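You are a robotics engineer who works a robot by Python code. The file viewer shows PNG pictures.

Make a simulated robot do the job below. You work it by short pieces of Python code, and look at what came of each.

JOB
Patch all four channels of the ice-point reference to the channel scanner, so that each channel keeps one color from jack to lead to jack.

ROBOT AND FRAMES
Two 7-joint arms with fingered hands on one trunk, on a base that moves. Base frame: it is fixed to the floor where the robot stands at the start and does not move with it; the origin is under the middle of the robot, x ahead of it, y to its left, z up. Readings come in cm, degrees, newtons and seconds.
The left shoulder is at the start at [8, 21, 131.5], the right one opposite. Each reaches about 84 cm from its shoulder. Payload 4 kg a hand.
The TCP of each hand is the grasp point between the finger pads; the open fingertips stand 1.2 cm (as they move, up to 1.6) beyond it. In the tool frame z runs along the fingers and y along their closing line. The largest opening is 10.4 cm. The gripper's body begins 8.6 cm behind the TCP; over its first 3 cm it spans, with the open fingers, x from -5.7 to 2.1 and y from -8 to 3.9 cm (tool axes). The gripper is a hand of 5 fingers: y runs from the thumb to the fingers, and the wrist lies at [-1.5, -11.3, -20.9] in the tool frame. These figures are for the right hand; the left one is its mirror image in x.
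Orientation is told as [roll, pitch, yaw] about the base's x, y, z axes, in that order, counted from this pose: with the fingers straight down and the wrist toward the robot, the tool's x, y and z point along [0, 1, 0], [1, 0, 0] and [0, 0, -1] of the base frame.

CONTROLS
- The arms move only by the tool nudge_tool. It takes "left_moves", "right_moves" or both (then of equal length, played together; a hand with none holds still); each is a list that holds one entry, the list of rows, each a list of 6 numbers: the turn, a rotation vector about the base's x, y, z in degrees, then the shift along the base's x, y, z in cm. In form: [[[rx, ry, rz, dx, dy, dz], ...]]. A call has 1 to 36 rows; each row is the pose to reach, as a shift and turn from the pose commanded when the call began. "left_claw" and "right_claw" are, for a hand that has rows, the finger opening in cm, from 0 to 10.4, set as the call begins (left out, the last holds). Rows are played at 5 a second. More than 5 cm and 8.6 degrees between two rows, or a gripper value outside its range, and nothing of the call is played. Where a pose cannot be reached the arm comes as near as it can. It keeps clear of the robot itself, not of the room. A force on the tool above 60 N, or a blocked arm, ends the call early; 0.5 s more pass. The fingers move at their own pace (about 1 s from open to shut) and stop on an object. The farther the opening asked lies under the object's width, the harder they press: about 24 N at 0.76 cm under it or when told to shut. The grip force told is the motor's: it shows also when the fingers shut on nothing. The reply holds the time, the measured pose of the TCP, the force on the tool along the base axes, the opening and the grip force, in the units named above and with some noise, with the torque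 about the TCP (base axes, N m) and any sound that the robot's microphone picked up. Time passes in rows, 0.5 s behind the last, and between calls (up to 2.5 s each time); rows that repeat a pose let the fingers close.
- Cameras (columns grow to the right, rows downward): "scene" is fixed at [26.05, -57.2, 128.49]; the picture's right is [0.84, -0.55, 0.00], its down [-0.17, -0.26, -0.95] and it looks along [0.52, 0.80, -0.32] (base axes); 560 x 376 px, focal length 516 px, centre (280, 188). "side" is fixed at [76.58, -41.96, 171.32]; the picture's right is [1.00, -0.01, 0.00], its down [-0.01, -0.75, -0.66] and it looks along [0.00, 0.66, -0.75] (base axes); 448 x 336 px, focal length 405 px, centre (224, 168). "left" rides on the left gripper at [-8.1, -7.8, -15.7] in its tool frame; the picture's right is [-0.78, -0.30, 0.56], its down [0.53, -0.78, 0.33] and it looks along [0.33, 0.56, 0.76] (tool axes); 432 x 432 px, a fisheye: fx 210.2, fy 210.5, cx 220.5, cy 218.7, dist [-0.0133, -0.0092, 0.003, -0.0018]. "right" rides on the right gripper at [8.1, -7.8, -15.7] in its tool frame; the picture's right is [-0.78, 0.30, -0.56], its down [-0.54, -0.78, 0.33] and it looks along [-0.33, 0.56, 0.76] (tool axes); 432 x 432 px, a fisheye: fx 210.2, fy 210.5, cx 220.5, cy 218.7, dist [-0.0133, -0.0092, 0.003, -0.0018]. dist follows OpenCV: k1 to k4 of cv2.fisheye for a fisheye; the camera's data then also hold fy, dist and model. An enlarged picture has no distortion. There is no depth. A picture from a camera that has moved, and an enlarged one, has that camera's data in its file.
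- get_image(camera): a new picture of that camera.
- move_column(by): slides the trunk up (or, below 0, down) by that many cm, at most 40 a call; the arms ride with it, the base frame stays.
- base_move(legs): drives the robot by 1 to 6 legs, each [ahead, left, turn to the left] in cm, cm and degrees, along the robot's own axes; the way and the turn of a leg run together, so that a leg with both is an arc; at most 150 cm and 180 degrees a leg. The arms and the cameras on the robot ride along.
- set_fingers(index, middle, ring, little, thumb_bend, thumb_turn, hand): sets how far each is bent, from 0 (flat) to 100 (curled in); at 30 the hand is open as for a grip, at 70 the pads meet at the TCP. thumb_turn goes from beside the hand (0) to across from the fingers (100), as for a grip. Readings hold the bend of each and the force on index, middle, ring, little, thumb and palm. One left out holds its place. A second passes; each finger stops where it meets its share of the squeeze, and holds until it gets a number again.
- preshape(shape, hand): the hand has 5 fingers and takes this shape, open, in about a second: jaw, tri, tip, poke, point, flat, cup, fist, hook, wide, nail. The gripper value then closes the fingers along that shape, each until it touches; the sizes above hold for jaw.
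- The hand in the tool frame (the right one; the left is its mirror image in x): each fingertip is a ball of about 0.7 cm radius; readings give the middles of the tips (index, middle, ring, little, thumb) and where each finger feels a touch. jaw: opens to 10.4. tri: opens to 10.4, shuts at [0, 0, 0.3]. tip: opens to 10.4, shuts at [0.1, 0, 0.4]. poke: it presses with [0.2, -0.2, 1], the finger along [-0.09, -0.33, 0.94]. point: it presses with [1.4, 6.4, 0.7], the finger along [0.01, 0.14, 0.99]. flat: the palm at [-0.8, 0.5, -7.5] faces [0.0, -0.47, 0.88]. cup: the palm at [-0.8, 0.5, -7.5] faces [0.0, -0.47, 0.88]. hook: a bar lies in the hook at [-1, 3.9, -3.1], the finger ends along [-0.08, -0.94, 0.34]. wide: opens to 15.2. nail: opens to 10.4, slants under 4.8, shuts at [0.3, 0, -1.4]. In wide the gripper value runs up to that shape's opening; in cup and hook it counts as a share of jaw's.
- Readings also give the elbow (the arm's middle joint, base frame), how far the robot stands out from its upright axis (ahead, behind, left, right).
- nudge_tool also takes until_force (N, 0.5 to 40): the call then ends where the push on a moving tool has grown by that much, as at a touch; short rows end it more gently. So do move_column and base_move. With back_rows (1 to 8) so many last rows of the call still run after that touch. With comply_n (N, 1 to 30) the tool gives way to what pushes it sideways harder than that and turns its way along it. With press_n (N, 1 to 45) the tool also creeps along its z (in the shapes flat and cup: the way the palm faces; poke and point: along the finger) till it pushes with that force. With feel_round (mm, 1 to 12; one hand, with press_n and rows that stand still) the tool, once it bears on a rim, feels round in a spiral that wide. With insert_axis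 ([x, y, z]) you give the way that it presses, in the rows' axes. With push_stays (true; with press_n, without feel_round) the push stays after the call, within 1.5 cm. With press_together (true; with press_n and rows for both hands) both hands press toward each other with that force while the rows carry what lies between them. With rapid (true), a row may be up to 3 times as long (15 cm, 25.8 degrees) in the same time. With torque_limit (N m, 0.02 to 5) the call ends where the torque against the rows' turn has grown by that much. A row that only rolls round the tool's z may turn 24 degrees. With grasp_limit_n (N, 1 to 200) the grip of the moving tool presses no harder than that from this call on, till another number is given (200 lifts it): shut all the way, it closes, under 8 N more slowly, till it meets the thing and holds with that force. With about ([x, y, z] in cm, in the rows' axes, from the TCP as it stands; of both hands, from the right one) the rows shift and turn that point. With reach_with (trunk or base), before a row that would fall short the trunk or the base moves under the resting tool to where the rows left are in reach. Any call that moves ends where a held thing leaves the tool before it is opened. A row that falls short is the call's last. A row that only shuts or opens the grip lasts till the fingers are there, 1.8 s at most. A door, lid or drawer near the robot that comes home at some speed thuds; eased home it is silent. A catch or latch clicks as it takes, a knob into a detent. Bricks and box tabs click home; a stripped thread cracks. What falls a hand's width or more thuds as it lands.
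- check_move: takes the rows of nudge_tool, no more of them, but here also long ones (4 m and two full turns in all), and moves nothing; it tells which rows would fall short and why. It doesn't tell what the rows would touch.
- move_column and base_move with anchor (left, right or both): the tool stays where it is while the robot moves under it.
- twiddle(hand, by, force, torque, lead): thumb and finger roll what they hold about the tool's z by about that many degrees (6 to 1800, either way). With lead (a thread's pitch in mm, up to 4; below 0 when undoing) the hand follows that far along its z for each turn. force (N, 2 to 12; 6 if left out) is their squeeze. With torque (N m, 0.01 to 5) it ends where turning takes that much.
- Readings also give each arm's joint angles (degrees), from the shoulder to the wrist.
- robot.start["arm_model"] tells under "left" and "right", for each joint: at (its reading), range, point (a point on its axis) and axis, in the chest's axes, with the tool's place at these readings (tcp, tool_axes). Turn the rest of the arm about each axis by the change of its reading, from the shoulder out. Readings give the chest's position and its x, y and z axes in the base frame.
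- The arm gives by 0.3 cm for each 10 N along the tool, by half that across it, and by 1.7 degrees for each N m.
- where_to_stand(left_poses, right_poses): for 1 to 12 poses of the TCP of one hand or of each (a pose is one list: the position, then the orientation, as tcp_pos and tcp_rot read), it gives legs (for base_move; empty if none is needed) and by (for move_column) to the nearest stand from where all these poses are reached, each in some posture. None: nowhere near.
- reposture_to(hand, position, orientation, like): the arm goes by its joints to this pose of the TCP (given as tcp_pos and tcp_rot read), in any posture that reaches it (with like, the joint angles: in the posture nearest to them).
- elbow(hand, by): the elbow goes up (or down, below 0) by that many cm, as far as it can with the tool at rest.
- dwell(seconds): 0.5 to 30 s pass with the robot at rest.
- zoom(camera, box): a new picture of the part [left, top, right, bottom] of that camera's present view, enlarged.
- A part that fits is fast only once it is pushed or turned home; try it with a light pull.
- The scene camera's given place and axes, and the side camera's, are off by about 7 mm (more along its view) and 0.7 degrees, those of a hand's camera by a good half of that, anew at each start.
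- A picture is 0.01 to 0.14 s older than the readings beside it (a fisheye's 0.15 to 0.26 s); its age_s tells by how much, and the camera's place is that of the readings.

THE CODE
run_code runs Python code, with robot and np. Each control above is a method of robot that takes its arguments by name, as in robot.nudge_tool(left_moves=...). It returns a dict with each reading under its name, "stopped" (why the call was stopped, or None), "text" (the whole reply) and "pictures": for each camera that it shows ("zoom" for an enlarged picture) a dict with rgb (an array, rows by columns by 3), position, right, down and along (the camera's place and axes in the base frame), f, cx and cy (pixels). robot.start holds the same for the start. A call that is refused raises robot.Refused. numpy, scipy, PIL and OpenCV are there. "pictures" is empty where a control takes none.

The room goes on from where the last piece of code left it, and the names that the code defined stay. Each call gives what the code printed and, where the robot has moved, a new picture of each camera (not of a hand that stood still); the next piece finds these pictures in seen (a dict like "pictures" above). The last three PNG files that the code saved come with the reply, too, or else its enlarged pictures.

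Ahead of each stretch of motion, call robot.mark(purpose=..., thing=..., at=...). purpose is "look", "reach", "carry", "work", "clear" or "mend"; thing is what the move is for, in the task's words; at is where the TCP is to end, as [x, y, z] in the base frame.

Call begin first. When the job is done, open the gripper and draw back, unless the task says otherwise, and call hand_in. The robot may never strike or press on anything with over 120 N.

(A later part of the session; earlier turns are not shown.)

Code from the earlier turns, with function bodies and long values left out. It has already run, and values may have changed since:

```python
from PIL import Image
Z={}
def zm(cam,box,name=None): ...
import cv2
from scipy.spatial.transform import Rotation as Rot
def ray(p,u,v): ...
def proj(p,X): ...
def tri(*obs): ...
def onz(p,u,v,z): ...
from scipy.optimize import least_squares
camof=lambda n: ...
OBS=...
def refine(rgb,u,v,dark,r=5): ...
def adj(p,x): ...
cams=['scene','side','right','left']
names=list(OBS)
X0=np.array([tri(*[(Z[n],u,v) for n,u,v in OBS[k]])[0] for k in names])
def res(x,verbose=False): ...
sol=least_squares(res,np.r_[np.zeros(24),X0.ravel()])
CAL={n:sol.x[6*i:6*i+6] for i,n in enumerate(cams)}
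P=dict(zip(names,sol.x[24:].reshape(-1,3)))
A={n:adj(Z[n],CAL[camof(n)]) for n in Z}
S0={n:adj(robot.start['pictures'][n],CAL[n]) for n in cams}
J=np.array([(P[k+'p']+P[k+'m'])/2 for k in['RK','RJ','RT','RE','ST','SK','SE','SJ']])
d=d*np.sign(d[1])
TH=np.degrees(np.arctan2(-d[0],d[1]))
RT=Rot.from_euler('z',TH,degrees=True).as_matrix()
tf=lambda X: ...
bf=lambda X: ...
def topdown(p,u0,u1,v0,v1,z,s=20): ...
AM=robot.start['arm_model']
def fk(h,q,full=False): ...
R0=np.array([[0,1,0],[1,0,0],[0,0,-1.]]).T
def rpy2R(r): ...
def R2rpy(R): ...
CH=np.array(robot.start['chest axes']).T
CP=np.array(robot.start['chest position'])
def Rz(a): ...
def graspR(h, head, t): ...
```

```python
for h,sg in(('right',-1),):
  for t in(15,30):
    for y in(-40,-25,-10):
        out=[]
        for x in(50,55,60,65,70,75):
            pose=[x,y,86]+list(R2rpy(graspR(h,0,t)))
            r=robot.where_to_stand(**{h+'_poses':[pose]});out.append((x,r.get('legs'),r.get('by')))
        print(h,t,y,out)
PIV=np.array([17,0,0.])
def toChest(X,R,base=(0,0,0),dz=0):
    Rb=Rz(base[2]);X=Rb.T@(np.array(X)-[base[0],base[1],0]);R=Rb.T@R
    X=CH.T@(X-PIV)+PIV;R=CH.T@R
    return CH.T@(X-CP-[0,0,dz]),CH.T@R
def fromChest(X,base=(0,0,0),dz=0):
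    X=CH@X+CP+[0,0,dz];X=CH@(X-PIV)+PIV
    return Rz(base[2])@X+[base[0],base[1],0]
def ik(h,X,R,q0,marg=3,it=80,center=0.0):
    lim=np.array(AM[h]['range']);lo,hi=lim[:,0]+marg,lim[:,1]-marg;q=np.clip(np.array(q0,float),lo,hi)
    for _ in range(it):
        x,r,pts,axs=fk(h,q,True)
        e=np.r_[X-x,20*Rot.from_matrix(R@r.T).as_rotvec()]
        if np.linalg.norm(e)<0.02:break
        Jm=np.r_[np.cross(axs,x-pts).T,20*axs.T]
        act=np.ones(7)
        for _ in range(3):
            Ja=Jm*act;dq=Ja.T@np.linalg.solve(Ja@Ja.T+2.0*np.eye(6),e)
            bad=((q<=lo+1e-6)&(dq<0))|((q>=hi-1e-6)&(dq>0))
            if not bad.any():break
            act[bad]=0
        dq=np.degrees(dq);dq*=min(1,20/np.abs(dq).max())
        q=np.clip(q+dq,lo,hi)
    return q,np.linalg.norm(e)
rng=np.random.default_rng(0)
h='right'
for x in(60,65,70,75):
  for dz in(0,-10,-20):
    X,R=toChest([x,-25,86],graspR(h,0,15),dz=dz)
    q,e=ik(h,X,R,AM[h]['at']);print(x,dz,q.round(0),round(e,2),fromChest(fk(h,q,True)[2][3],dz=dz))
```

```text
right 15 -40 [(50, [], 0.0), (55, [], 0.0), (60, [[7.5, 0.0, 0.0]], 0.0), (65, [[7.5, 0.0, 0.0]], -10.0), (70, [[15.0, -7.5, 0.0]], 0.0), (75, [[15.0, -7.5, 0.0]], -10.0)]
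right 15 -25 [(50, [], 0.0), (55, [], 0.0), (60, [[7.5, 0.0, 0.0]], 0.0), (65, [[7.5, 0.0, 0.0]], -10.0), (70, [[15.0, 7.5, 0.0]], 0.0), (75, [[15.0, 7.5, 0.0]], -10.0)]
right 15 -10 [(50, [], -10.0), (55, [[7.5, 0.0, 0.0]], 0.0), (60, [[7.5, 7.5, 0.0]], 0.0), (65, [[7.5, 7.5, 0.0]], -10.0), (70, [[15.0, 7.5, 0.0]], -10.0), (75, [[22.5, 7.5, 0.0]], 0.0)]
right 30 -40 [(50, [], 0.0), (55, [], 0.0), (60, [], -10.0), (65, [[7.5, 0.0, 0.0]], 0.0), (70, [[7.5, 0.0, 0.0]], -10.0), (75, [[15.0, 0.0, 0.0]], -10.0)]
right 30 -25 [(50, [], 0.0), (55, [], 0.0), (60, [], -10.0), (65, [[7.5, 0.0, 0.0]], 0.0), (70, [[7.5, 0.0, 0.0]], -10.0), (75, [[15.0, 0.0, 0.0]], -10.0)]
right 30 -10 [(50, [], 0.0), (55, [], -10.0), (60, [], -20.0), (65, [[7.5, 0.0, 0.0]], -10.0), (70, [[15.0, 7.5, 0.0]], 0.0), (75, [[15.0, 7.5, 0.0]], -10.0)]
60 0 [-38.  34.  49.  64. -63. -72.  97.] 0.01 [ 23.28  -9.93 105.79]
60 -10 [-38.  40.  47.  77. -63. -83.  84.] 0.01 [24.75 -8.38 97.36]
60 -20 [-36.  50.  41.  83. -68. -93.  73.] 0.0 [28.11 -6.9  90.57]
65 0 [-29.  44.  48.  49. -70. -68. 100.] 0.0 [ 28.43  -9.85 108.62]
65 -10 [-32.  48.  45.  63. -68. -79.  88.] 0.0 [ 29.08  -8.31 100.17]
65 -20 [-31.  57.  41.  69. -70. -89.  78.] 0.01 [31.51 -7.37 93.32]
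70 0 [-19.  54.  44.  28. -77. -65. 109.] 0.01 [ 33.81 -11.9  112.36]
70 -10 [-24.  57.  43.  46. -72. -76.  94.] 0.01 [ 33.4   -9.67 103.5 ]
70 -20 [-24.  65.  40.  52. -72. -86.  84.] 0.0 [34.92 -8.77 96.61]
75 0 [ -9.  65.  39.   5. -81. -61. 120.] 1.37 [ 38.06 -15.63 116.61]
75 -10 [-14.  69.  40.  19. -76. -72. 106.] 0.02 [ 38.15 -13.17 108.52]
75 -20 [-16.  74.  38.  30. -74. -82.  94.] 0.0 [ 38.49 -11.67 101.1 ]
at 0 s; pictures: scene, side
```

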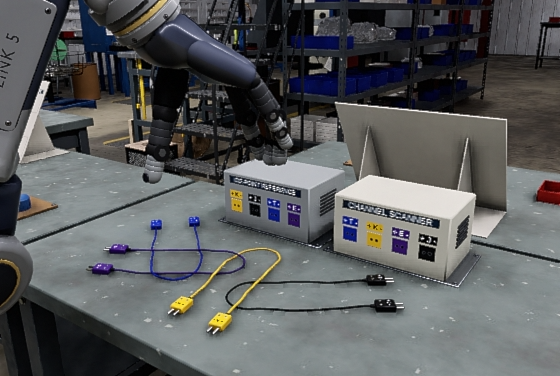

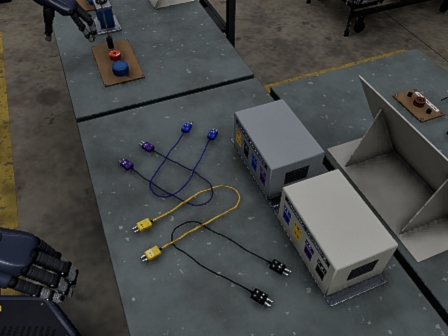

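```python
ST=robot.start
def pose(h,r=None):
    r=r or ST
    return np.array(r[h+'_tcp_pos'],float),rpy2R(r[h+'_tcp_rot'])
def row(X0,R0_,X,R):
    return list(np.degrees(Rot.from_matrix(R@R0_.T).as_rotvec()))+list(np.array(X)-X0)
X0_,R0_=pose('right')
for x in(55,60,63,66,70):
    r=robot.check_move(right_moves=[[row(X0_,R0_,[x,-25,86],graspR('right',0,15))]]);print(x,r['text'])
print(r.keys())
```

```text
55 every row is in reach
right fingertips at the last pose, as now bent (base frame): [[55.4, -30.9, 85.8], [53.8, -31.0, 85.2], [52.1, -31.0, 85.2], [50.1, -30.8, 86.6], [54.8, -19.2, 85.7]]
60 every row is in reach
right fingertips at the last pose, as now bent (base frame): [[60.4, -30.9, 85.8], [58.8, -31.0, 85.2], [57.1, -31.0, 85.2], [55.1, -30.8, 86.6], [59.8, -19.2, 85.7]]
63 every row is in reach
right fingertips at the last pose, as now bent (base frame): [[63.4, -30.9, 85.8], [61.8, -31.0, 85.2], [60.1, -31.0, 85.2], [58.1, -30.8, 86.6], [62.8, -19.2, 85.7]]
66 every row is in reach
right fingertips at the last pose, as now bent (base frame): [[66.4, -30.9, 85.8], [64.8, -31.0, 85.2], [63.1, -31.0, 85.2], [61.1, -30.8, 86.6], [65.8, -19.2, 85.7]]
70 right hand would fall short: row 1 (row 1: joint 4 at its end (1 is at the shoulder); short by 1.0 cm and 2.0 degrees; the last pose is in reach with the trunk moved by -5.0 cm; with reach_with the robot looks for a place from which the rows are in reach)
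right fingertips at the last pose, as now bent (base frame): [[70.4, -30.9, 85.8], [68.8, -31.0, 85.2], [67.1, -31.0, 85.2], [65.1, -30.8, 86.6], [69.8, -19.2, 85.7]]
dict_keys(['stopped', 'text', 'right hand would fall short', 'right fingertips at the last pose, as now bent (base frame)', 'pictures'])
at 0 s; pictures: scene, side
```

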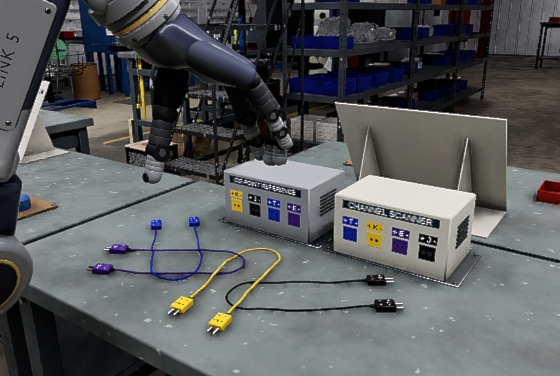

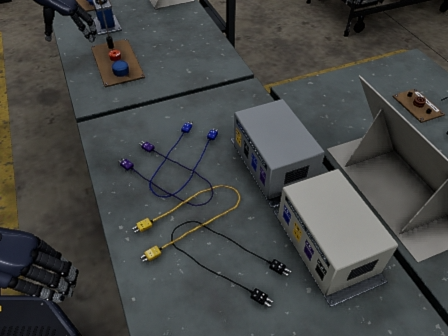

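```python
pr=S0['right'];pl=S0['left']
print('leg foot R',tf(onz(pr,160,277,0)),tf(onz(pr,165,270,0)),'leg L',tf(onz(pr,16,245,0)))
print('table right end',tf(onz(pr,254,250,79.75)),tf(onz(pr,244,128,79.75)))
print('sign',tf(onz(pr,265,165,79.75)),tf(onz(pr,258,138,79.75)),tf(onz(pr,300,190,79.75)))
print('base corner',[onz(S0['side'],u,v,z) for u,v in[(48,300),(80,334)] for z in(25,35)])
# plug body from side cam, top face
for u,v in[(166,263),(232,227),(255,264),(190,299)]:print('Y2 corner',Rz(-(-146.5)).dot(onz(A['s2'],u,v,81.0)-(P['Y2p']+P['Y2m'])/2))
print('ref box',tf(onz(A['s5'],58,39,93.3)),tf(onz(A['s5'],196,213,93.3)),tf(tri((A['c1'],389,148),(A['s5'],196,213))[0]),tf(tri((A['c2'],416,148),(A['s6'],228,243))[0]))
p=zm('right',[120,230,240,330],'r5');p=zm('left',[270,230,420,380],'l5')
```

```text
leg foot R [ 53.68 -60.52   0.  ] [ 58.7  -63.73   0.  ] leg L [54.82 37.14  0.  ]
table right end [ 54.17 -67.53  79.75] [114.64 -68.87  79.75]
sign [ 95.68 -79.37  79.75] [112.75 -77.78  79.75] [  91.12 -105.04   79.75]
base corner [array([11.47, 22.08, 25.  ]), array([15.92, 17.73, 35.  ]), array([26.17,  9.45, 25.  ]), array([29.61,  5.97, 35.  ])]
Y2 corner [ 2.48 -1.17 -0.02]
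Y2 corner [-0.83 -1.13 -0.02]
Y2 corner [-0.79  1.12 -0.02]
Y2 corner [ 2.42  1.04 -0.02]
ref box [90.36 16.14 93.3 ] [92.63 -8.5  93.3 ] [92.7  -8.45 93.16] [ 93.06 -38.51  92.95]
at 0 s; pictures: r5.png, l5.png
```

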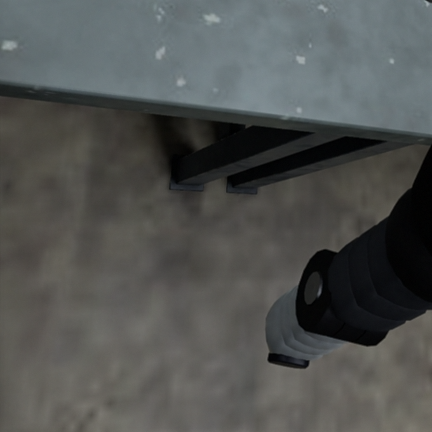

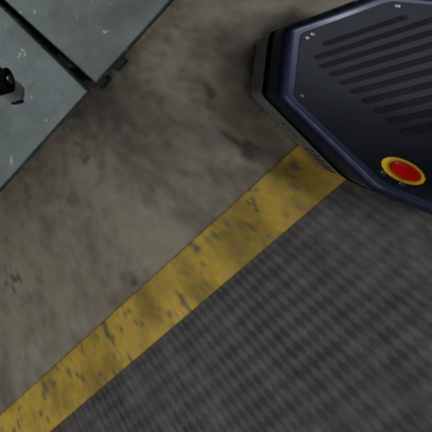

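```python
JK={k:tf((P[k+'p']+P[k+'m'])/2) for k in['RK','RJ','RT','RE','ST','SK','SE','SJ']}
PL={}
for k in['Y1','Y2','J1','J2','E1','E2','T1','T2']:
    d=P[k+'p']-P[k+'m'];PL[k]=(tf((P[k+'p']+P[k+'m'])/2),np.degrees(np.arctan2(-d[0],d[1]))-TH)
def tasks(h,pairs,t=7):
    out=[]
    for a,b in pairs:
        X,hd=PL[a];out.append((a,X+[0,0,0.3],graspR(h,hd,t)));out.append((b,JK[b]+[-2,0,0.9],graspR(h,0,t)))
    return out
def best(h,X,R,stand,q0):
    Xc,Rc=toChest(X,R,stand[:3],stand[3]);lim=np.array(AM[h]['range']);sg=1 if h=='left' else -1;bs=(-99,None,None)
    for j1,j3 in[(-30,45),(0,10),(30,-20),(50,-50)]:
        q=np.array([j1,50,j3,70,-60,-80,q0])*[-sg,1,-sg,1,-sg,1,-sg] if h=='left' else np.array([j1,50,j3,70,-60,-80,q0])
        q,e=ik(h,Xc,Rc,q,it=30)
        if e>0.1:continue
        m=np.minimum(q-lim[:,0],lim[:,1]-q);m[3]-=20;el=fromChest(fk(h,q,True)[2][3],dz=stand[3])
        sc=min(m.min(),5*(max(sg*el[1]-10,el[0]-24)))
        if sc>bs[0]:bs=(sc,q,el)
    return bs
import itertools,time
t0=time.time()
L=tasks('left',[('J1','RJ'),('J2','SJ'),('Y2','RK'),('Y1','SK')])
Rr=tasks('right',[('T1','RT'),('T2','ST'),('E1','RE'),('E2','SE')])
for h,tk,sts in(('left',L,itertools.product([24],[-38,-30],[-20,0],[-5,-15])),('right',Rr,itertools.product([24],[8,16,24],[-15,0,15],[-5,-15]))):
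    for st in sts:
        sc=[]
        for n,X,R in tk:
            hd=np.degrees(np.arctan2(*(R[:2,0]*(1 if h=='right' else -1))[::-1]))
            if n[0]=='Y':hd=-168
            q7=95+(hd if h=='left' else -hd)
            sc.append(int(best(h,X,R,st,q7)[0]))
        print(h,st,sc)
print(time.time()-t0)
```

```text
left (24, -38, -20, -5) [39, -99, 29, -99, 3, -99, -99, -99]
left (24, -38, -20, -15) [27, -99, 16, -99, -99, -99, -99, -99]
left (24, -38, 0, -5) [43, 4, 38, -99, 11, 4, 12, 6]
left (24, -38, 0, -15) [31, 5, 22, -11, 4, 21, 7, 10]
left (24, -30, -20, -5) [41, -99, 35, -99, 3, -99, -99, -99]
left (24, -30, -20, -15) [25, -99, 22, -99, 3, -99, -99, -99]
left (24, -30, 0, -5) [38, 3, 30, -99, 11, 3, 11, -99]
left (24, -30, 0, -15) [25, 4, 19, -99, 9, 4, 4, 1]
right (24, 8, -15, -5) [-99, -99, -99, -99, 40, -99, 9, -13]
right (24, 8, -15, -15) [-99, -99, -99, 2, 21, -99, -13, 5]
right (24, 8, 0, -5) [-99, -12, -99, 21, 30, 4, 41, 21]
right (24, 8, 0, -15) [2, 6, 3, 26, 17, 17, 20, 31]
right (24, 8, 15, -5) [15, 23, 17, 34, 20, 28, 34, 36]
right (24, 8, 15, -15) [17, 16, 22, 26, 6, 18, 22, 34]
right (24, 16, -15, -5) [-99, -99, -99, -12, 30, -99, 36, -99]
right (24, 16, -15, -15) [4, -99, -2, 6, 17, -6, 9, 0]
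right (24, 16, 0, -5) [16, 9, 13, 22, 20, 16, 35, 14]
right (24, 16, 0, -15) [10, 20, 26, 31, 5, 23, 23, 25]
right (24, 16, 15, -5) [26, 29, 34, 38, 12, 32, 24, 29]
right (24, 16, 15, -15) [14, 19, 20, 32, -4, 22, 11, 38]
right (24, 24, -15, -5) [13, -99, 3, -99, 23, -16, 39, -99]
right (24, 24, -15, -15) [19, -1, 20, 2, 9, 4, 27, -99]
right (24, 24, 0, -5) [28, 19, 30, 17, 14, 21, 28, 0]
right (24, 24, 0, -15) [11, 24, 26, 28, -1, 27, 14, 14]
right (24, 24, 15, -5) [28, 33, 36, 32, 7, 36, 18, 15]
right (24, 24, 15, -15) [18, 24, 23, 38, -9, 28, 3, 26]
3.496356964111328
at 0 s; pictures: none, as the robot has not moved
```

```python
def best(h,X,R,stand,q0):
    Xc,Rc=toChest(X,R,stand[:3],stand[3]);lim=np.array(AM[h]['range']);sg=1 if h=='left' else -1;bs=(-99,None,None)
    for j1,j3 in[(-45,60),(-30,45),(0,10),(30,-20),(50,-50)]:
        q=np.array([j1,50,j3,70,-60,-80,q0],float)
        if h=='left':q*=[1,1,-1,1,-1,1,-1]
        q,e=ik(h,Xc,Rc,q,it=60)
        if e>0.1:continue
        m=np.minimum(q-lim[:,0],lim[:,1]-q);m[3]-=20;el=fromChest(fk(h,q,True)[2][3],dz=stand[3])
        sc=min(m.min(),5*(max(sg*el[1]-10,el[0]-24)))
        if sc>bs[0]:bs=(sc,q,el)
    return bs
def evalst(h,tk,st,v=False):
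    sc=[]
    for n,X,R in tk:
        hd=np.degrees(np.arctan2(*(R[:2,0]*(1 if h=='right' else -1))[::-1]))
        if n[0]=='Y':hd=-168 if h=='left' else 192
        b=best(h,X,R,st,95+(hd if h=='left' else -hd));sc.append(int(b[0]))
        if v:print(n,b)
    return sc
for st in itertools.product([24],[-44,-38,-30],[-30,-15,0],[-5,-12]):print(st,evalst('left',L,st))
print([ (n,X.round(0)) for n,X,R in L]);print(PL)
evalst('left',L,(24,-38,-15,-8),True)
Yr=tasks('right',[('Y2','RK'),('Y1','SK')])
for st in itertools.product([24],[8,16],[10,20],[-5,-12]):print(st,evalst('right',Yr+Rr,st))
```

```text
(24, -44, -30, -5) [32, 26, 20, 36, 5, 13, 10, 36]
(24, -44, -30, -12) [23, 34, 10, 31, 4, 22, 6, 35]
(24, -44, -15, -5) [40, 23, 28, 26, 5, 11, 10, 37]
(24, -44, -15, -12) [31, 31, 19, 28, 4, 20, 6, 35]
(24, -44, 0, -5) [50, 8, 40, -6, 17, -5, 18, 15]
(24, -44, 0, -12) [39, 17, 31, 6, 12, 7, 14, 24]
(24, -38, -30, -5) [33, 36, 23, 35, 3, 27, 8, 37]
(24, -38, -30, -12) [23, 44, 13, 29, 3, 35, 5, 32]
(24, -38, -15, -5) [42, 31, 33, 15, 3, 24, 7, 32]
(24, -38, -15, -12) [33, 38, 24, 23, 4, 31, 4, 31]
(24, -38, 0, -5) [44, 16, 38, -99, 20, 9, 18, 6]
(24, -38, 0, -12) [35, 25, 28, -17, 15, 18, 13, 16]
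(24, -30, -30, -5) [37, 45, 30, 22, 3, 40, 3, 36]
(24, -30, -30, -12) [28, 44, 21, 26, 3, 47, 3, 30]
(24, -30, -15, -5) [43, 38, 32, -14, 9, 34, 3, 21]
(24, -30, -15, -12) [32, 45, 22, 1, 10, 41, 4, 26]
(24, -30, 0, -5) [38, 21, 31, -99, 25, 19, 20, -99]
(24, -30, 0, -12) [30, 29, 23, -99, 18, 27, 15, -2]
[('J1', array([ 86., -27.,  81.])), ('RJ', array([91.,  6., 86.])), ('J2', array([ 78., -32.,  81.])), ('SJ', array([ 91., -35.,  86.])), ('Y2', array([ 60., -12.,  81.])), ('RK', array([91., 12., 86.])), ('Y1', array([60., -3., 81.])), ('SK', array([ 91., -24.,  86.]))]
{'Y1': (array([59.73, -3.39, 81.02]), np.float64(-169.16147802238126)), 'Y2': (array([ 59.53, -12.4 ,  81.02]), np.float64(-167.46523183857434)), 'J1': (array([ 85.58, -27.15,  81.03]), np.float64(-55.71833565369402)), 'J2': (array([ 78.11, -32.29,  81.04]), np.float64(-54.83023899117807)), 'E1': (array([60.02, 18.57, 81.03]), np.float64(116.72080691198215)), 'E2': (array([67.89, 23.35, 81.04]), np.float64(119.3904106127884)), 'T1': (array([80.86, 27.09, 81.02]), np.float64(47.16611106956687)), 'T2': (array([87.44, 20.88, 81.03]), np.float64(47.25160064059766))}
J1 (np.float64(38.722173317930185), array([  2.82,  15.21,  -4.94,  88.28, -24.19, -73.48,  55.02]), array([17.23, 21.62, 93.99]))
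RJ (np.float64(35.22838030663963), array([  5.35,  59.81,  70.64,  57.23, -79.05, -58.58,  57.45]), array([ 37.43,  21.67, 107.12]))
J2 (np.float64(29.05528599943328), array([-13.89,   6.23,  -1.3 ,  97.94, -31.32, -80.56,  66.79]), array([12.52, 20.89, 93.59]))
SJ (np.float64(19.711615258076854), array([-33.78,  63.67,  64.49,  41.71, -91.79, -86.61, 107.38]), array([ 32.84,   4.93, 108.89]))
Y2 (np.float64(3.184544724967836), array([ 103.82,   82.96, -132.99,   99.73,  124.61,  -44.3 ,  -92.69]), array([  3.67,  49.93, 121.59]))
RK (np.float64(27.963137586166113), array([ 15.03,  62.26,  69.98,  49.96, -79.59, -55.36,  54.86]), array([ 37.63,  26.15, 108.2 ]))
Y1 (np.float64(5.95751216290023), array([ -61.94,  -33.6 ,  106.31,   84.74,   68.27, -109.04,  -99.41]), array([ 2.16, 34.49, 98.67]))
SK (np.float64(35.174230752298456), array([-30.71,  57.84,  66.57,  58.13, -87.18, -79.83,  90.78]), array([ 32.26,   6.83, 106.34]))
(24, 8, 10, -5) [-99, -99, 4, 34, 5, 15, 8, 34, 23, 24, 38, 32]
(24, 8, 10, -12) [-99, -8, 4, 36, 18, 22, 20, 33, 13, 25, 29, 39]
(24, 8, 20, -5) [3, 8, 4, 42, 24, 29, 26, 38, 17, 32, 30, 39]
(24, 8, 20, -12) [-99, 17, -99, 38, 17, 22, 23, 34, 6, 25, 21, 41]
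(24, 16, 10, -5) [3, 8, 3, 30, 23, 27, 29, 33, 14, 31, 28, 25]
(24, 16, 10, -12) [-99, 18, -99, 38, 12, 26, 25, 38, 3, 29, 18, 33]
(24, 16, 20, -5) [3, 26, -99, 37, 24, 33, 33, 41, 9, 35, 21, 31]
(24, 16, 20, -12) [-99, 21, -99, 43, 15, 26, 23, 39, -2, 30, 10, 39]
at 0 s; pictures: none, as the robot has not moved
```

```python
def best(h,X,R,stand,q0):
    Xc,Rc=toChest(X,R,stand[:3],stand[3]);lim=np.array(AM[h]['range']);sg=1 if h=='left' else -1;bs=(-99,None,None)
    for j1,j3,j5 in[(-45,60,-60),(-30,45,-60),(0,10,-30),(30,-20,0),(50,-50,30)]:
        q=np.array([j1,50,j3,70,j5,-80,q0],float)
        if h=='left':q*=[1,1,-1,1,-1,1,1]
        q,e=ik(h,Xc,Rc,q,it=60)
        if e>0.1:continue
        m=np.minimum(q-lim[:,0],lim[:,1]-q);m[3]-=20;el=fromChest(fk(h,q,True)[2][3],dz=stand[3])
        sc=min(m.min(),5*(max(sg*el[1]-10,el[0]-24)))
        if sc>bs[0]:bs=(sc,q,el)
    return bs
for st in itertools.product([24],[-38,-32],[-21.5,-10],[-5,-10]):print(st,evalst('left',L,st))
evalst('left',L,(24,-35,-21.5,-8),True)
evalst('right',Rr,(24,16,15,-8),True)
def emul(h,seq,st):
    # seq: (pos in table frame, heading, tilt); route as seen from stand st, checked from the robot's present place
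    X0,R0_=pose(h);rows=[];Rb=Rz(-st[2]);prev=None
    for X,hd,t in seq:
        Xr=Rb@(np.array(X,float)-[st[0],st[1],st[3]])+[0,-0.4,0];rows.append(row(X0,R0_,Xr,Rb@graspR(h,hd,t)))
    return robot.check_move(**{h+'_moves':[rows]})['text'].split('\n')[0]
def route(a,b,hd=None):
    X,h0=PL[a];h0=h0 if hd is None else hd;Jp=JK[b]
    return [(X+[0,0,6],h0,7),(X+[0,0,.3],h0,7),(X+[0,0,6],h0,7),((X+Jp)/2+[-5,0,6],h0/2,7),(Jp+[-7,0,1],0,7),(Jp+[-1.5,0,1],0,7),(Jp+[-5,0,6],0,7)]
for st in[(24,-35,-21.5,-8),(24,-35,-10,-8),(22,-35,-21.5,-8)]:
    print(st,emul('left',route('J1','RJ')+route('J2','SJ'),st))
    print(st,emul('left',route('J2','SJ')[4:]+[((75,-20,92),-85,7)]+route('Y2','RK'),st))
    print(st,emul('left',route('Y2','RK')[4:]+[((75,0,92),-85,7)]+route('Y1','SK'),st))
```

```text
(24, -38, -21.5, -5) [38, 34, 28, 16, 3, 26, 7, 20]
(24, -38, -21.5, -10) [31, 36, 21, 9, 3, 32, 5, 13]
(24, -38, -10, -5) [46, 27, 37, 4, 4, 20, 8, 21]
(24, -38, -10, -10) [38, 33, 30, 12, 3, 26, 5, 15]
(24, -32, -21.5, -5) [42, 38, 34, 13, 4, 35, 4, 17]
(24, -32, -21.5, -10) [35, 31, 27, 9, 3, 36, 3, 11]
(24, -32, -10, -5) [43, 32, 36, -99, 7, 28, 5, 16]
(24, -32, -10, -10) [35, 30, 29, -9, 5, 34, 3, 13]
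J1 (np.float64(35.58085734322299), array([-22.78,  14.07,  30.78,  91.42, -30.25, -71.65,  50.67]), array([16.09, 18.03, 93.99]))
RJ (np.float64(36.66202731290575), array([ 26.98,  41.21,  23.34,  63.75, -44.42, -78.34,  66.1 ]), array([28.23, 28.79, 99.3 ]))
J2 (np.float64(27.030297272735368), array([ 41.82,   7.61, -58.94,  99.97, -27.94, -85.42,  75.09]), array([12.35, 24.4 , 93.76]))
SJ (np.float64(12.121793593790798), array([ -17.42,   51.38,   19.04,   46.39,  -52.04, -102.88,  111.86]), array([ 32.65,  13.87, 102.76]))
Y2 (np.float64(3.0340581924548786), array([ -28.13,  -17.37,   81.58,  103.28,   55.57, -111.97,  -93.13]), array([ 2.26, 23.76, 95.43]))
RK (np.float64(35.23381643604799), array([ 46.7 ,  43.41,  -1.59,  57.23, -29.07, -78.48,  69.42]), array([ 24.62,  35.15, 100.03]))
Y1 (np.float64(4.691311154643884), array([ -48.67,  -31.45,  101.98,   88.65,   66.97, -110.31,  -99.95]), array([-0.14, 31.35, 98.24]))
SK (np.float64(14.918484059069286), array([  -9.25,   41.79,   20.47,   62.82,  -51.78, -100.08,   97.5 ]), array([29.74, 17.48, 99.43]))
T1 (np.float64(19.657352275298123), array([-13.14,  36.51, -36.06,  64.61, -18.41, -95.34, 102.41]), array([ 27.82, -18.23,  98.09]))
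RT (np.float64(30.30367107452122), array([-26.01,  52.1 ,  54.27,  59.42, -75.97, -84.7 ,  89.62]), array([ 31.55,  -9.3 , 103.68]))
T2 (np.float64(27.62231917619468), array([ -3.48,  37.19, -33.13,  62.98, -18.72, -87.38,  92.5 ]), array([ 28.28, -20.92,  98.25]))
ST (np.float64(41.738793732373516), array([ -5.  ,  50.32,  56.43,  63.74, -69.19, -71.79,  67.64]), array([ 33.76, -17.21, 102.96]))
E1 (np.float64(6.828123119263125), array([-79.65, -30.76,  31.54, 120.17,  -7.59, -60.53,  48.67]), array([  7.4 , -37.19,  98.99]))
RE (np.float64(33.506643435491796), array([-21.38,  50.26,  54.89,  63.1 , -73.72, -81.49,  82.95]), array([ 31.81, -11.16, 102.96]))
E2 (np.float64(20.011550959610076), array([ 52.25, -11.73, -66.83, 106.99,  -3.3 , -63.4 ,  -1.53]), array([  5.65, -16.55,  94.71]))
SE (np.float64(32.89729051391745), array([ 11.84,  54.44,  55.56,  54.9 , -67.26, -64.03,  59.04]), array([ 35.25, -24.08, 104.56]))
(24, -35, -21.5, -8) every row is in reach
(24, -35, -21.5, -8) left hand would fall short: row 5, 6, 7, 8 (row 5: joint 6 at its end (1 is at the shoulder); short by 5.2 cm and 24.0 degrees; another posture of the arm reaches the last pose; with reach_with the robot looks for a place from which the rows are in reach)
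(24, -35, -21.5, -8) left hand would fall short: row 5, 6, 7, 8 (row 5: joint 1, 6 at its end (1 is at the shoulder); short by 4.6 cm and 23.0 degrees; another posture of the arm reaches the last pose; with reach_with the robot looks for a place from which the rows are in reach)
(24, -35, -10, -8) left hand would fall short: row 13, 14 (row 13: joint 4 at its end (1 is at the shoulder); short by 2.9 cm and 0.0 degrees; another posture of the arm reaches the last pose; with reach_with the robot looks for a place from which the rows are in reach)
(24, -35, -10, -8) left hand would fall short: row 2, 3 (row 2: joint 4 at its end (1 is at the shoulder); short by 2.9 cm and 0.0 degrees; another posture of the arm reaches the last pose; with reach_with the robot looks for a place from which the rows are in reach)
(24, -35, -10, -8) every row is in reach
(22, -35, -21.5, -8) every row is in reach
(22, -35, -21.5, -8) left hand would fall short: row 5, 6, 7, 8 (row 5: joint 1, 6 at its end (1 is at the shoulder); short by 2.3 cm and 10.0 degrees; another posture of the arm reaches the last pose; with reach_with the robot looks for a place from which the rows are in reach)
(22, -35, -21.5, -8) left hand would fall short: row 5, 6, 7, 8 (row 5: joint 1, 6 at its end (1 is at the shoulder); short by 2.7 cm and 13.0 degrees; another posture of the arm reaches the last pose; with reach_with the robot looks for a place from which the rows are in reach)
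at 0 s; pictures: scene, side
```

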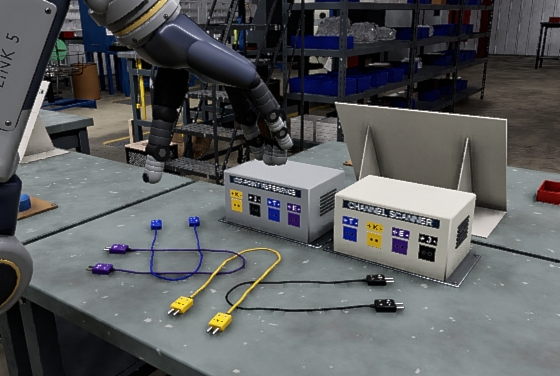

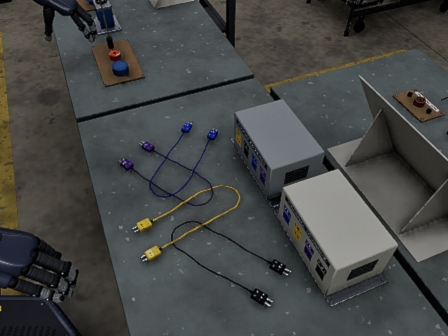

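```python
def short(s):return 'ok' if s.startswith('every') else s.split('short: ')[1][:70]
for dz in(0,-5):
  for st in[(25,-35,-21.5,dz),(25,-38,-21.5,dz),(25,-35,-30,dz)]:
    print('black',st,short(emul('left',route('J1','RJ')+route('J2','SJ'),st)))
  for st in[(25,-26,-21.5,dz),(25,-26,-10,dz),(25,-20,-21.5,dz),(25,-32,-10,dz),(22,-26,-21.5,dz),(25,-35,-21.5,dz)]:
    print('yellow',st,short(emul('left',[((75,-20,92),-85,7)]+route('Y2','RK'),st)),'|',short(emul('left',[((75,0,92),-85,7)]+route('Y1','SK'),st)))
  for st in[(25,16,15,dz),(25,16,5,dz),(25,10,15,dz)]:
    print('right',st,short(emul('right',route('T1','RT')+route('T2','ST'),st)),'|',short(emul('right',route('E1','RE')+route('E2','SE'),st)))
```

```text
black (25, -35, -21.5, 0) ok
black (25, -38, -21.5, 0) ok
black (25, -35, -30, 0) ok
yellow (25, -26, -21.5, 0) ok | row 2 (row 2: joint 6 at its end (1 is at the shoulder); short by 1.5 
yellow (25, -26, -10, 0) ok | row 7, 8 (row 7: joint 4 at its end (1 is at the shoulder); short by 4
yellow (25, -20, -21.5, 0) ok | row 7 (row 7: joint 4 at its end (1 is at the shoulder); short by 2.7 
yellow (25, -32, -10, 0) ok | row 6, 7, 8 (row 6: joint 1 at its end (1 is at the shoulder); short b
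yellow (22, -26, -21.5, 0) ok | row 6, 7, 8 (row 6: joint 1 at its end (1 is at the shoulder); short b
yellow (25, -35, -21.5, 0) ok | row 2, 4, 5 (row 2: joint 1, 6 at its end (1 is at the shoulder); shor
right (25, 16, 15, 0) ok | ok
right (25, 16, 5, 0) ok | ok
right (25, 10, 15, 0) ok | ok
black (25, -35, -21.5, -5) ok
black (25, -38, -21.5, -5) ok
black (25, -35, -30, -5) ok
yellow (25, -26, -21.5, -5) ok | row 2, 3, 4, 5, 6, 7, 8 (row 2: joint 1, 6 at its end (1 is at the sho
yellow (25, -26, -10, -5) ok | row 6, 7, 8 (row 6: joint 1 at its end (1 is at the shoulder); short b
yellow (25, -20, -21.5, -5) ok | ok
yellow (25, -32, -10, -5) ok | ok
yellow (22, -26, -21.5, -5) ok | row 2, 3, 4 (row 2: joint 1, 6 at its end (1 is at the shoulder); shor
yellow (25, -35, -21.5, -5) row 2, 7 (row 2: joint 6 at its end (1 is at the shoulder); short by 4 | row 2, 3, 4, 5 (row 2: joint 1, 6 at its end (1 is at the shoulder); s
right (25, 16, 15, -5) ok | ok
right (25, 16, 5, -5) ok | ok
right (25, 10, 15, -5) ok | ok
at 0 s; pictures: scene, side
```

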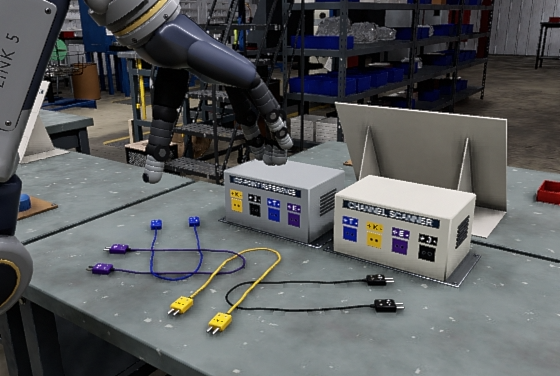

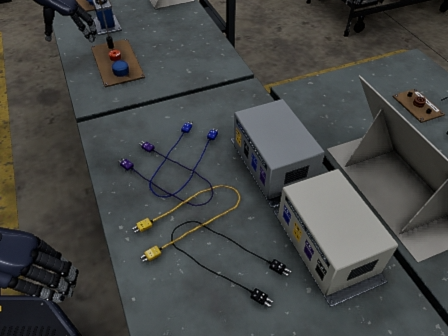

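```python
def show(r,hs=('left','right'),extra=()):
    print('t',r.get('time'),'stopped:',r['stopped'])
    for h in hs:
        if h+'_tcp_pos' not in r:continue
        X,R=pose(h,r);a=RT.T@R[:,0]*(1 if h=='right' else -1)
        print(h,'tcp(table)',tf(X),'head %.1f tilt %.1f roll %.1f'%(np.degrees(np.arctan2(a[1],a[0])),np.degrees(np.arcsin(a[2])),np.degrees(np.arcsin(R[2,1]))),'F(table)',tf(r[h+'_ft_force']),'T',tf(r[h+'_torque']),'w',r[h+'_grip_width'],'gf',r[h+'_grasp_force'])
        print('   q',r[h+'_joint angles'],'ff',r[h+'_finger forces'])
    for k in r:
        if k in extra or not(k.startswith(('left_','right_')) or k in('stopped','text','time','pictures','trunk travel left (down, up)','robot x, y, heading','stands out','chest position','chest axes')):print(k,r[k])
robot.mark(purpose='reach',thing='black lead, first plug',at=list(bf(PL['J1'][0])))
r=robot.base_move(legs=[[36.4,-23.9,0]]);print(r['text'])
if not r['stopped']:
    r=robot.move_column(by=-5);ST=r;show(r,extra=('robot x, y, heading','chest axes','chest position'))
```

```text
time: 3.4
left_tcp_pos: [71.56, 36.22, 110.32]
left_tcp_rot: [0.8, 0.3, 0.1]
left_ft_force: [-0.2, -0.7, -0.2]
left_torque: [0.01, 0.01, 0.04]
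left_grip_width: 10.39
left_grasp_force: 0.0
left_shape: jaw
left_bend: [30.0, 30.0, 30.0, 30.0, 30.0, 97.0]
left_finger forces: [0.1, 0.0, 0.0, 0.0, 0.0, 0.0]
left_fingertips: [[-0.59, 5.87, 0.25], [1.04, 5.87, 0.44], [2.69, 6.04, -0.02], [4.32, 5.65, -1.9], [-0.04, -5.9, 0.25]]
left_joint angles: [85.6, 52.5, -26.4, 81.4, 54.6, -100.9, -40.0]
left_elbow: [45.29, 19.97, 111.74]
right_tcp_pos: [84.91, -36.69, 114.72]
right_tcp_rot: [0.4, -0.7, 0.6]
right_ft_force: [0.0, 0.5, 0.0]
right_torque: [-0.01, 0.0, -0.01]
right_grip_width: 10.4
right_grasp_force: 0.0
right_shape: jaw
right_bend: [30.0, 30.0, 30.0, 30.0, 30.0, 97.0]
right_finger forces: [0.0, 0.0, 0.0, 0.0, 0.1, 0.1]
right_fingertips: [[0.63, 5.74, 0.29], [-1.05, 5.87, 0.44], [-2.81, 5.94, 0.02], [-4.29, 5.78, -1.91], [0.03, -5.94, 0.19]]
right_joint angles: [-37.2, 45.9, 30.4, 114.3, -27.3, -112.5, -13.0]
right_elbow: [60.24, -31.49, 109.7]
trunk travel left (down, up): [-69.0, 15.0]
robot x, y, heading: [36.58, -23.66, 0.1]
stands out: [55.7, 27.0, 66.2, 29.8]
chest position: [37.0, -23.54, 131.52]
chest axes: [[1.0, 0.0035, -0.0024], [-0.0035, 1.0, -0.0016], [0.0024, 0.0016, 1.0]]
t 4.6 stopped: None
left tcp(table) [ 79.9    7.55 105.46] head -111.4 tilt -0.9 roll -0.2 F(table) [ 1.29 -0.83 -0.1 ] T [-0.02 -0.01  0.02] w 10.39 gf 0.0
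   q [85.6, 52.5, -26.3, 81.5, 54.6, -100.9, -40.0] ff [0.0, 0.0, 0.0, 0.1, 0.0, 0.0]
right tcp(table) [ 65.52 -65.41 109.78] head 69.1 tilt 0.4 roll 0.7 F(table) [0.8  0.12 0.6 ] T [ 0.   -0.02  0.01] w 10.4 gf 0.1
   q [-37.2, 46.0, 30.3, 114.2, -27.3, -112.5, -13.1] ff [0.0, 0.0, 0.0, 0.1, 0.1, 0.1]
robot x, y, heading [36.57, -23.66, 0.1]
chest position [36.98, -23.57, 126.56]
chest axes [[1.0, 0.0036, -0.0019], [-0.0036, 1.0, -0.0016], [0.0019, 0.0016, 1.0]]
at 5 s; pictures: scene, right, left, side
```

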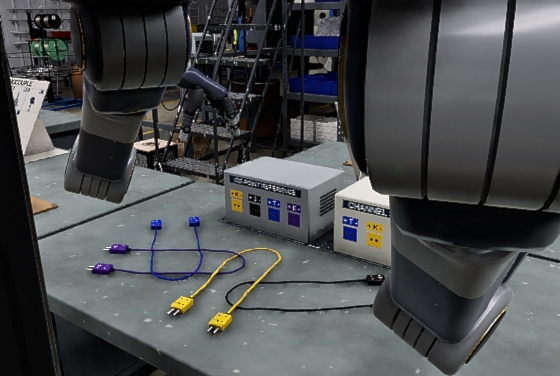

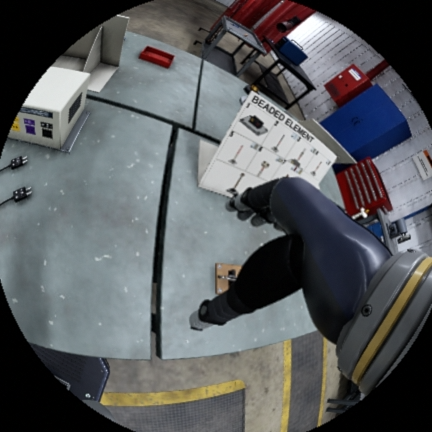

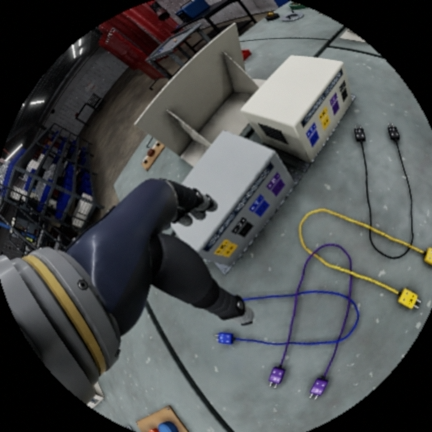

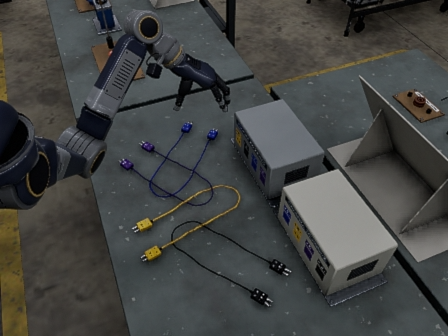

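```python
def projv(p,X):
    d=X-p['position'];x,y,z=d@p['right'],d@p['down'],d@p['along']
    return np.stack([p['cx']+p['f']*x/z,p['cy']+p['f']*y/z],-1)
# hand camera corrections are kept in the camera's own axes
def camR(p):return np.stack([p['right'],p['down'],p['along']],1)
def adjc(p,x):
    C=camR(p);U,_,Vt=np.linalg.svd(C);C=U@Vt
    q=dict(p);q['position']=p['position']+C@x[:3];C=C@Rot.from_rotvec(np.radians(x[3:])).as_matrix()
    q['right'],q['down'],q['along']=C.T
    return q
CC={}
for n in cams:
    C=camR(robot.start['pictures'][n]);CC[n]=np.r_[C.T@CAL[n][:3],C.T@CAL[n][3:]]
def view(cam):return robot.get_image(camera=cam)['pictures'][cam]
def zoomat(cam,X,half,base=None):
    b=base or view(cam);H,W=b['rgb'].shape[:2];c=proj(adjc(b,CC[cam]),X)
    hw,hh=half,half*H/W
    c=np.clip(c,[hw,hh],[W-hw,H-hh])
    p=robot.zoom(camera=cam,box=[int(c[0]-hw),int(c[1]-hh),int(c[0]+hw),int(c[1]+hh)])['pictures']['zoom'];p['cam']=cam
    return p
def rect(p,O,ex,ey,w,h,s):
    q=adjc(p,CC[p['cam']]);xx,yy=np.meshgrid((np.arange(int(w*s))+.5)/s-w/2,(np.arange(int(h*s))+.5)/s-h/2)
    uv=projv(q,O+xx[...,None]*ex+yy[...,None]*ey)-.5
    return cv2.remap(p['rgb'],uv[...,0].astype('f4'),uv[...,1].astype('f4'),cv2.INTER_CUBIC)
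EU,EV,EW=RT.T
def jrect(p,k,s=40,w=5):return rect(p,bf(JK[k]),-EV,-EW,w,w,s)
bl=view('left');print({a:b for a,b in bl.items() if a!='rgb'})
JZ={k:zoomat('left',bf(JK[k]),20,bl) for k in JK}
for n in Z:Z[n]['cam']=camof(n)
im=[np.hstack([jrect(JZ[k],k) for k in ks]) for ks in(list(JK)[:4],list(JK)[4:])]
im+=[np.hstack([jrect(Z['c7'],k) for k in list(JK)[:4]]),np.hstack([jrect(Z['c8'],k) for k in list(JK)[4:]])]
Image.fromarray(np.vstack(im)).save('j.png')
print(JZ['RK']['f'],JZ['SJ']['f'])
```

```text
{'position': array([ 63.94,  27.9 , 121.19]), 'right': array([-0.29, -0.77, -0.57]), 'down': array([-0.78,  0.54, -0.32]), 'along': array([ 0.55,  0.35, -0.76]), 'f': 210.2, 'cx': 220.5, 'cy': 218.7, 'fy': 210.5, 'dist': array([-0.01, -0.01,  0.  , -0.  ]), 'model': 'fisheye', 'age_s': 0.207}
1611.6 912.0
at 5 s; pictures: j.png
```

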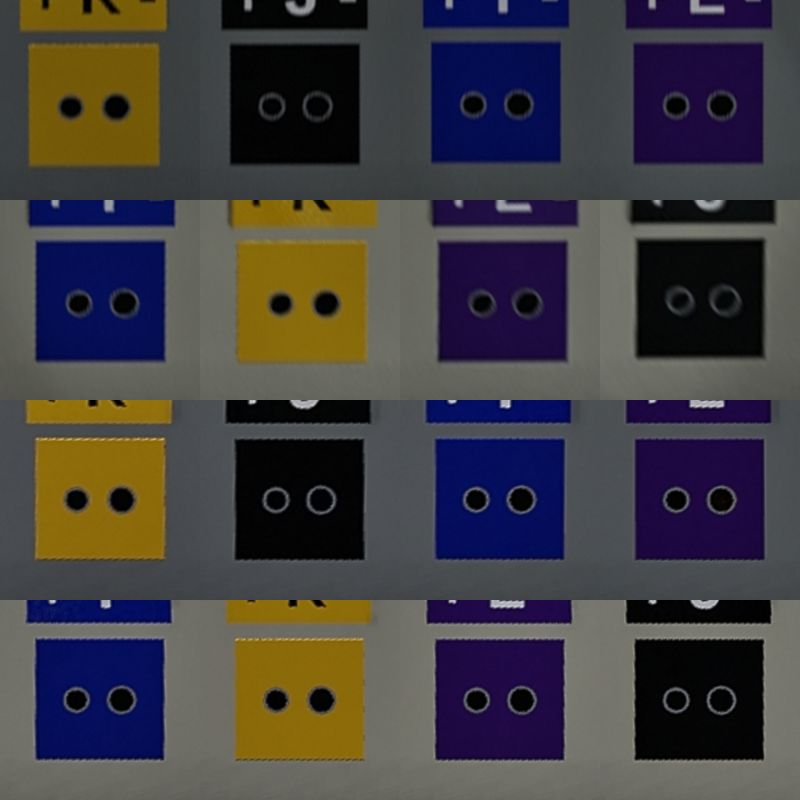

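```python
np.set_printoptions(precision=3)
for i in range(3):
    r=robot.get_image(camera='left');b=r['pictures']['left'];print(b['position'],b['along'],r.get('left_tcp_pos'))
np.set_printoptions(precision=2)
TPL={k:jrect(Z['c7' if k[0]=='R' else 'c8'],k,40,3.7) for k in JK}
TOFF={}
for k in JK: # place of the hole pair's middle in the template
    q=adjc(Z['c7' if k[0]=='R' else 'c8'],CC['scene']);m=np.mean([[u+.5,v+.5] for e in 'pm' for n,u,v in OBS[k+e] if n[0]=='c'],0)
    o,d=ray(q,*m);X=o+d*((bf(JK[k])-o)@EU)/(d@EU);TOFF[k]=X-bf(JK[k])
def subpk(Rm):
    y,x=np.unravel_index(Rm.argmax(),Rm.shape);s=Rm[y,x];fx,fy=float(x),float(y)
    if 0<x<Rm.shape[1]-1:fx+=(Rm[y,x-1]-Rm[y,x+1])/(2*(Rm[y,x-1]-2*s+Rm[y,x+1]))
    if 0<y<Rm.shape[0]-1:fy+=(Rm[y-1,x]-Rm[y+1,x])/(2*(Rm[y-1,x]-2*s+Rm[y+1,x]))
    return fx,fy,s
def findjack(p,k):
    im=jrect(p,k,40,5.2);Rm=cv2.matchTemplate(im.astype('f4'),TPL[k].astype('f4'),cv2.TM_CCOEFF_NORMED)
    x,y,s=subpk(Rm);c=(Rm.shape[0]-1)/2;dx,dy=(x-c)/40,(y-c)/40
    X=bf(JK[k])+TOFF[k]-dx*EV-dy*EW
    return projv(adjc(p,CC[p['cam']]),X),s,(round(-dx,2),round(-dy,2))
# observation store: point name -> [(picture, u, v, sigma px)]
OB={}
for k in names:
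    if k[0] in 'RS':
        if k[-1]=='p':
            for n,u,v in OBS[k]:
                u2,v2=[(a,b) for m,a,b in OBS[k[:-1]+'m'] if m==n][0]
                OB.setdefault(k[:-1],[]).append((Z[n],(u+u2)/2+.5,(v+v2)/2+.5,0.8))
    else:OB[k]=[(Z[n],u+.5,v+.5,1.0) for n,u,v in OBS[k]]
PT={k:(bf(JK[k]) if k in JK else P[k].copy()) for k in OB}
for k in JK:
    uv,s,d=findjack(JZ[k],k);print(k,s,d);OB[k].append((JZ[k],uv[0],uv[1],1.0))
def prect(p,k,s=60,w=6,X=None,hd=None,z=None):
    X=PL[k][0] if X is None else X;hd=PL[k][1] if hd is None else hd
    Rh=RT@Rz(hd);return rect(p,bf(X)+Rh[:,0]*1.2,-Rh[:,1],-Rh[:,0],w*.7,w*1.2,s)
PZ={k:zoomat('left',bf(PL[k][0]),16,bl) for k in PL}
Image.fromarray(np.vstack([np.hstack([prect(PZ[k],k) for k in ks]) for ks in(list(PL)[:4],list(PL)[4:])])).save('p.png')
```

```text
[ 63.94  27.9  121.19] [ 0.551  0.348 -0.758] None
[ 63.94  27.9  121.19] [ 0.551  0.348 -0.758] None
[ 63.94  27.9  121.19] [ 0.551  0.348 -0.758] None
RK 0.9774774 (np.float32(0.15), np.float32(-0.17))
RJ 0.9705156 (np.float32(0.11), np.float32(-0.13))
RT 0.95936793 (np.float32(0.08), np.float32(-0.1))
RE 0.9535214 (np.float32(0.02), np.float32(-0.12))
ST 0.97004664 (np.float32(-0.03), np.float32(-0.06))
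SK 0.9711093 (np.float32(-0.09), np.float32(-0.08))
SE 0.9627784 (np.float32(-0.08), np.float32(-0.05))
SJ 0.96164525 (np.float32(-0.04), np.float32(0.02))
at 5 s; pictures: p.png
```

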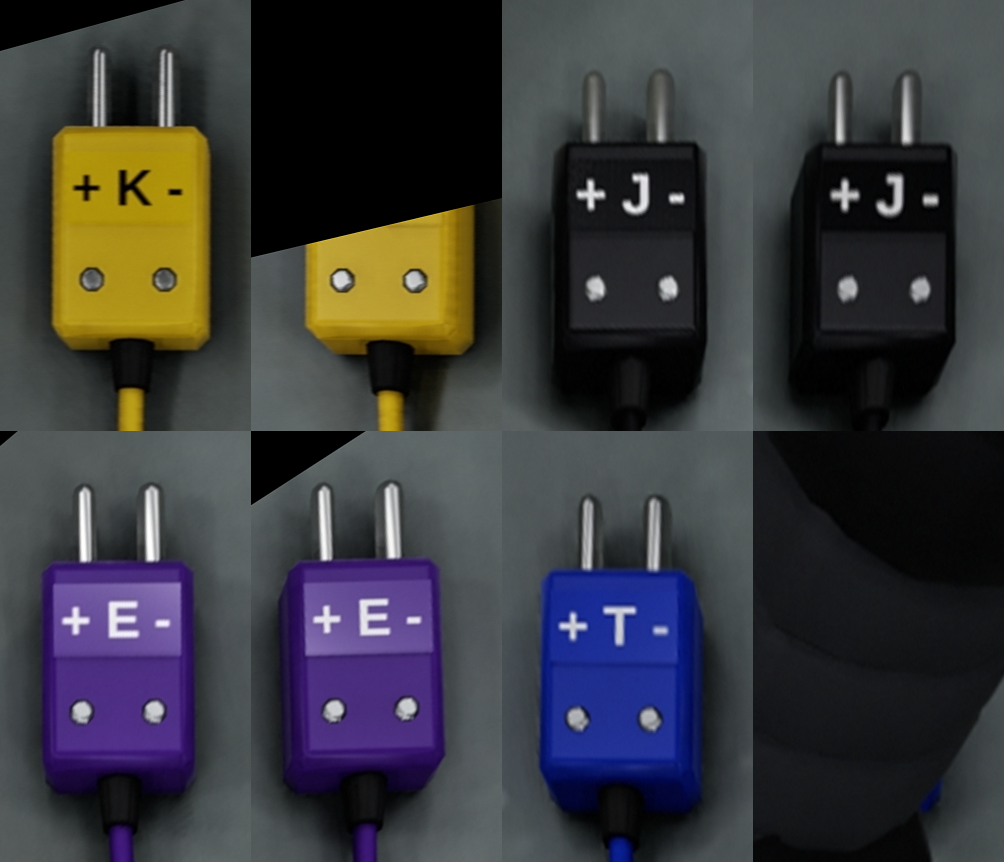

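```python
def findscrews(p,k,X=None,hd=None,srch=0.5,Rfull=None):
    X=PL[k][0] if X is None else X;hd=PL[k][1] if hd is None else hd
    Rh=RT@Rz(hd) if Rfull is None else Rfull;s=60;w,h=1.2+2*srch+.8,2*srch+.8
    im=rect(p,bf(X),-Rh[:,1],-Rh[:,0],w,h,s).astype('f4')
    g=im[...,2] if k[0]=='Y' else im[...,1]
    if k[0]=='Y':g=-(im[...,0]+im[...,1])/2+im[...,2]
    yy,xx=np.mgrid[-21:22,-21:22];rr=np.hypot(xx,yy)
    ker=(rr<=11)/(rr<=11).sum()-((rr>14)&(rr<20))/((rr>14)&(rr<20)).sum()
    f=cv2.filter2D(g,-1,ker.astype('f4'));f2=np.minimum(f[:,:-72],f[:,72:])
    y,x=np.unravel_index(f2.argmax(),f2.shape);out=[];Xs=[]
    for xc in(x,x+72):
        y0,x0=max(y-7,0),max(xc-7,0);fx,fy,sc=subpk(f[y0:y+8,x0:xc+8]);fx+=x0;fy+=y0
        Xw=bf(X)-Rh[:,1]*((fx+.5)/s-w/2)-Rh[:,0]*((fy+.5)/s-h/2);Xs.append(Xw)
        out.append(projv(adjc(p,CC[p['cam']]),Xw))
    return out,Xs,f2.max()
for k in['Y1','Y2','J1','J2','E1','E2','T1']:
    o,Xs,s=findscrews(PZ[k],k);print(k,round(s),tf((Xs[0]+Xs[1])/2)-PL[k][0],np.linalg.norm(Xs[0]-Xs[1]).round(2))
    for e,uv in zip('pm',o):OB[k+e].append((PZ[k],uv[0],uv[1],1.0))
def BA(v=True):
    global CC
    nm=list(OB);js=[nm.index(k) for k in JK];ss=[i for i in range(len(nm)) if i not in js]
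    pics={id(o[0]):o[0] for k in nm for o in OB[k]}
    idx={i:([j for j,k in enumerate(nm) for o in OB[k] if id(o[0])==i],np.array([o[1:] for k in nm for o in OB[k] if id(o[0])==i])) for i in pics}
    def rs(x,rep=False):
        c={n:x[6*i:6*i+6] for i,n in enumerate(cams)};X=x[24:].reshape(-1,3);r=[]
        for i,p in pics.items():
            j,o=idx[i];e=(projv(adjc(p,c[p['cam']]),X[j])-o[:,:2])/o[:,2:3];r.append(e.ravel())
            if rep:
                for jj,ee in zip(j,e):
                    if np.abs(ee).max()>2.5:print('outlier',nm[jj],p['cam'],ee)
        for n in cams:
            s=(0.5,0.45) if n in('scene','side') else (0.28,0.28)
            r+=[c[n][:3]/s[0],c[n][3:]/s[1]]
        r+=[(X[ss,2]-X[ss,2].mean())/0.02,(X[js,2]-X[js,2].mean())/0.02]
        Jx=X[js,:2]-X[js,:2].mean(0);nrm=np.linalg.svd(Jx)[2][1];r.append(Jx@(nrm*np.sign(nrm[0]))/0.02)
        return np.concatenate(r)
    s=least_squares(rs,np.r_[np.concatenate([CC[n] for n in cams]),np.array([PT[k] for k in nm]).ravel()],loss='soft_l1')
    if v:rs(s.x,True)
    for i,n in enumerate(cams):CC[n]=s.x[6*i:6*i+6]
    for k,X in zip(nm,s.x[24:].reshape(-1,3)):PT[k]=X
    cov=np.linalg.inv(s.jac.T@s.jac);sd=np.sqrt(np.diag(cov))[24:].reshape(-1,3)
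    for k in JK:JK[k]=tf(PT[k])
    for k in PL:
        if k+'p' in PT and k not in MOVED:
            d=PT[k+'p']-PT[k+'m'];PL[k]=(tf((PT[k+'p']+PT[k+'m'])/2),np.degrees(np.arctan2(-d[0],d[1]))-TH)
    if v:
        print('cost',round(s.cost,1),len(s.fun),{n:CC[n].round(2).tolist() for n in cams});print('sd',sd[js].mean(0))
        print({k:JK[k].round(2).tolist() for k in JK});print({k:(PL[k][0].round(2).tolist(),round(float(PL[k][1]),1)) for k in PL})
MOVED=set()
BA()
```

```text
Y1 123 [-0.14  0.01 -0.  ] 1.21
Y2 113 [-0.12  0.   -0.  ] 1.21
J1 121 [-0.06 -0.03 -0.  ] 1.21
J2 113 [-0.08 -0.03 -0.  ] 1.21
E1 113 [-0.17  0.04 -0.  ] 1.21
E2 109 [-0.17  0.08 -0.  ] 1.21
T1 91 [-0.18  0.16 -0.  ] 1.21
cost 14.6 232 {'scene': [0.77, -0.27, 0.33, -0.27, 0.29, 0.57], 'side': [-0.01, -0.24, 0.42, -0.26, 0.1, 0.36], 'right': [0.08, 0.06, 0.28, -0.19, 0.13, 0.17], 'left': [-0.01, 0.22, -0.33, 0.22, 0.19, 0.05]}
sd [0.25 0.22 0.26]
{'RK': [92.53, 11.61, 85.39], 'RJ': [92.53, 6.17, 85.39], 'RT': [92.53, 0.74, 85.39], 'RE': [92.54, -4.7, 85.39], 'ST': [92.54, -18.58, 85.39], 'SK': [92.53, -24.03, 85.39], 'SE': [92.54, -29.45, 85.39], 'SJ': [92.54, -34.91, 85.39]}
{'Y1': ([59.62, -3.42, 81.14], -169.3), 'Y2': ([59.42, -12.42, 81.14], -167.7), 'J1': ([85.41, -27.17, 81.15], -55.8), 'J2': ([77.96, -32.29, 81.15], -55.0), 'E1': ([59.91, 18.51, 81.14], 117.0), 'E2': ([67.76, 23.28, 81.15], 120.2), 'T1': ([80.68, 27.02, 81.15], 46.8), 'T2': ([87.26, 20.8, 81.15], 47.1)}
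at 5 s; pictures: none, as the robot has not moved
```

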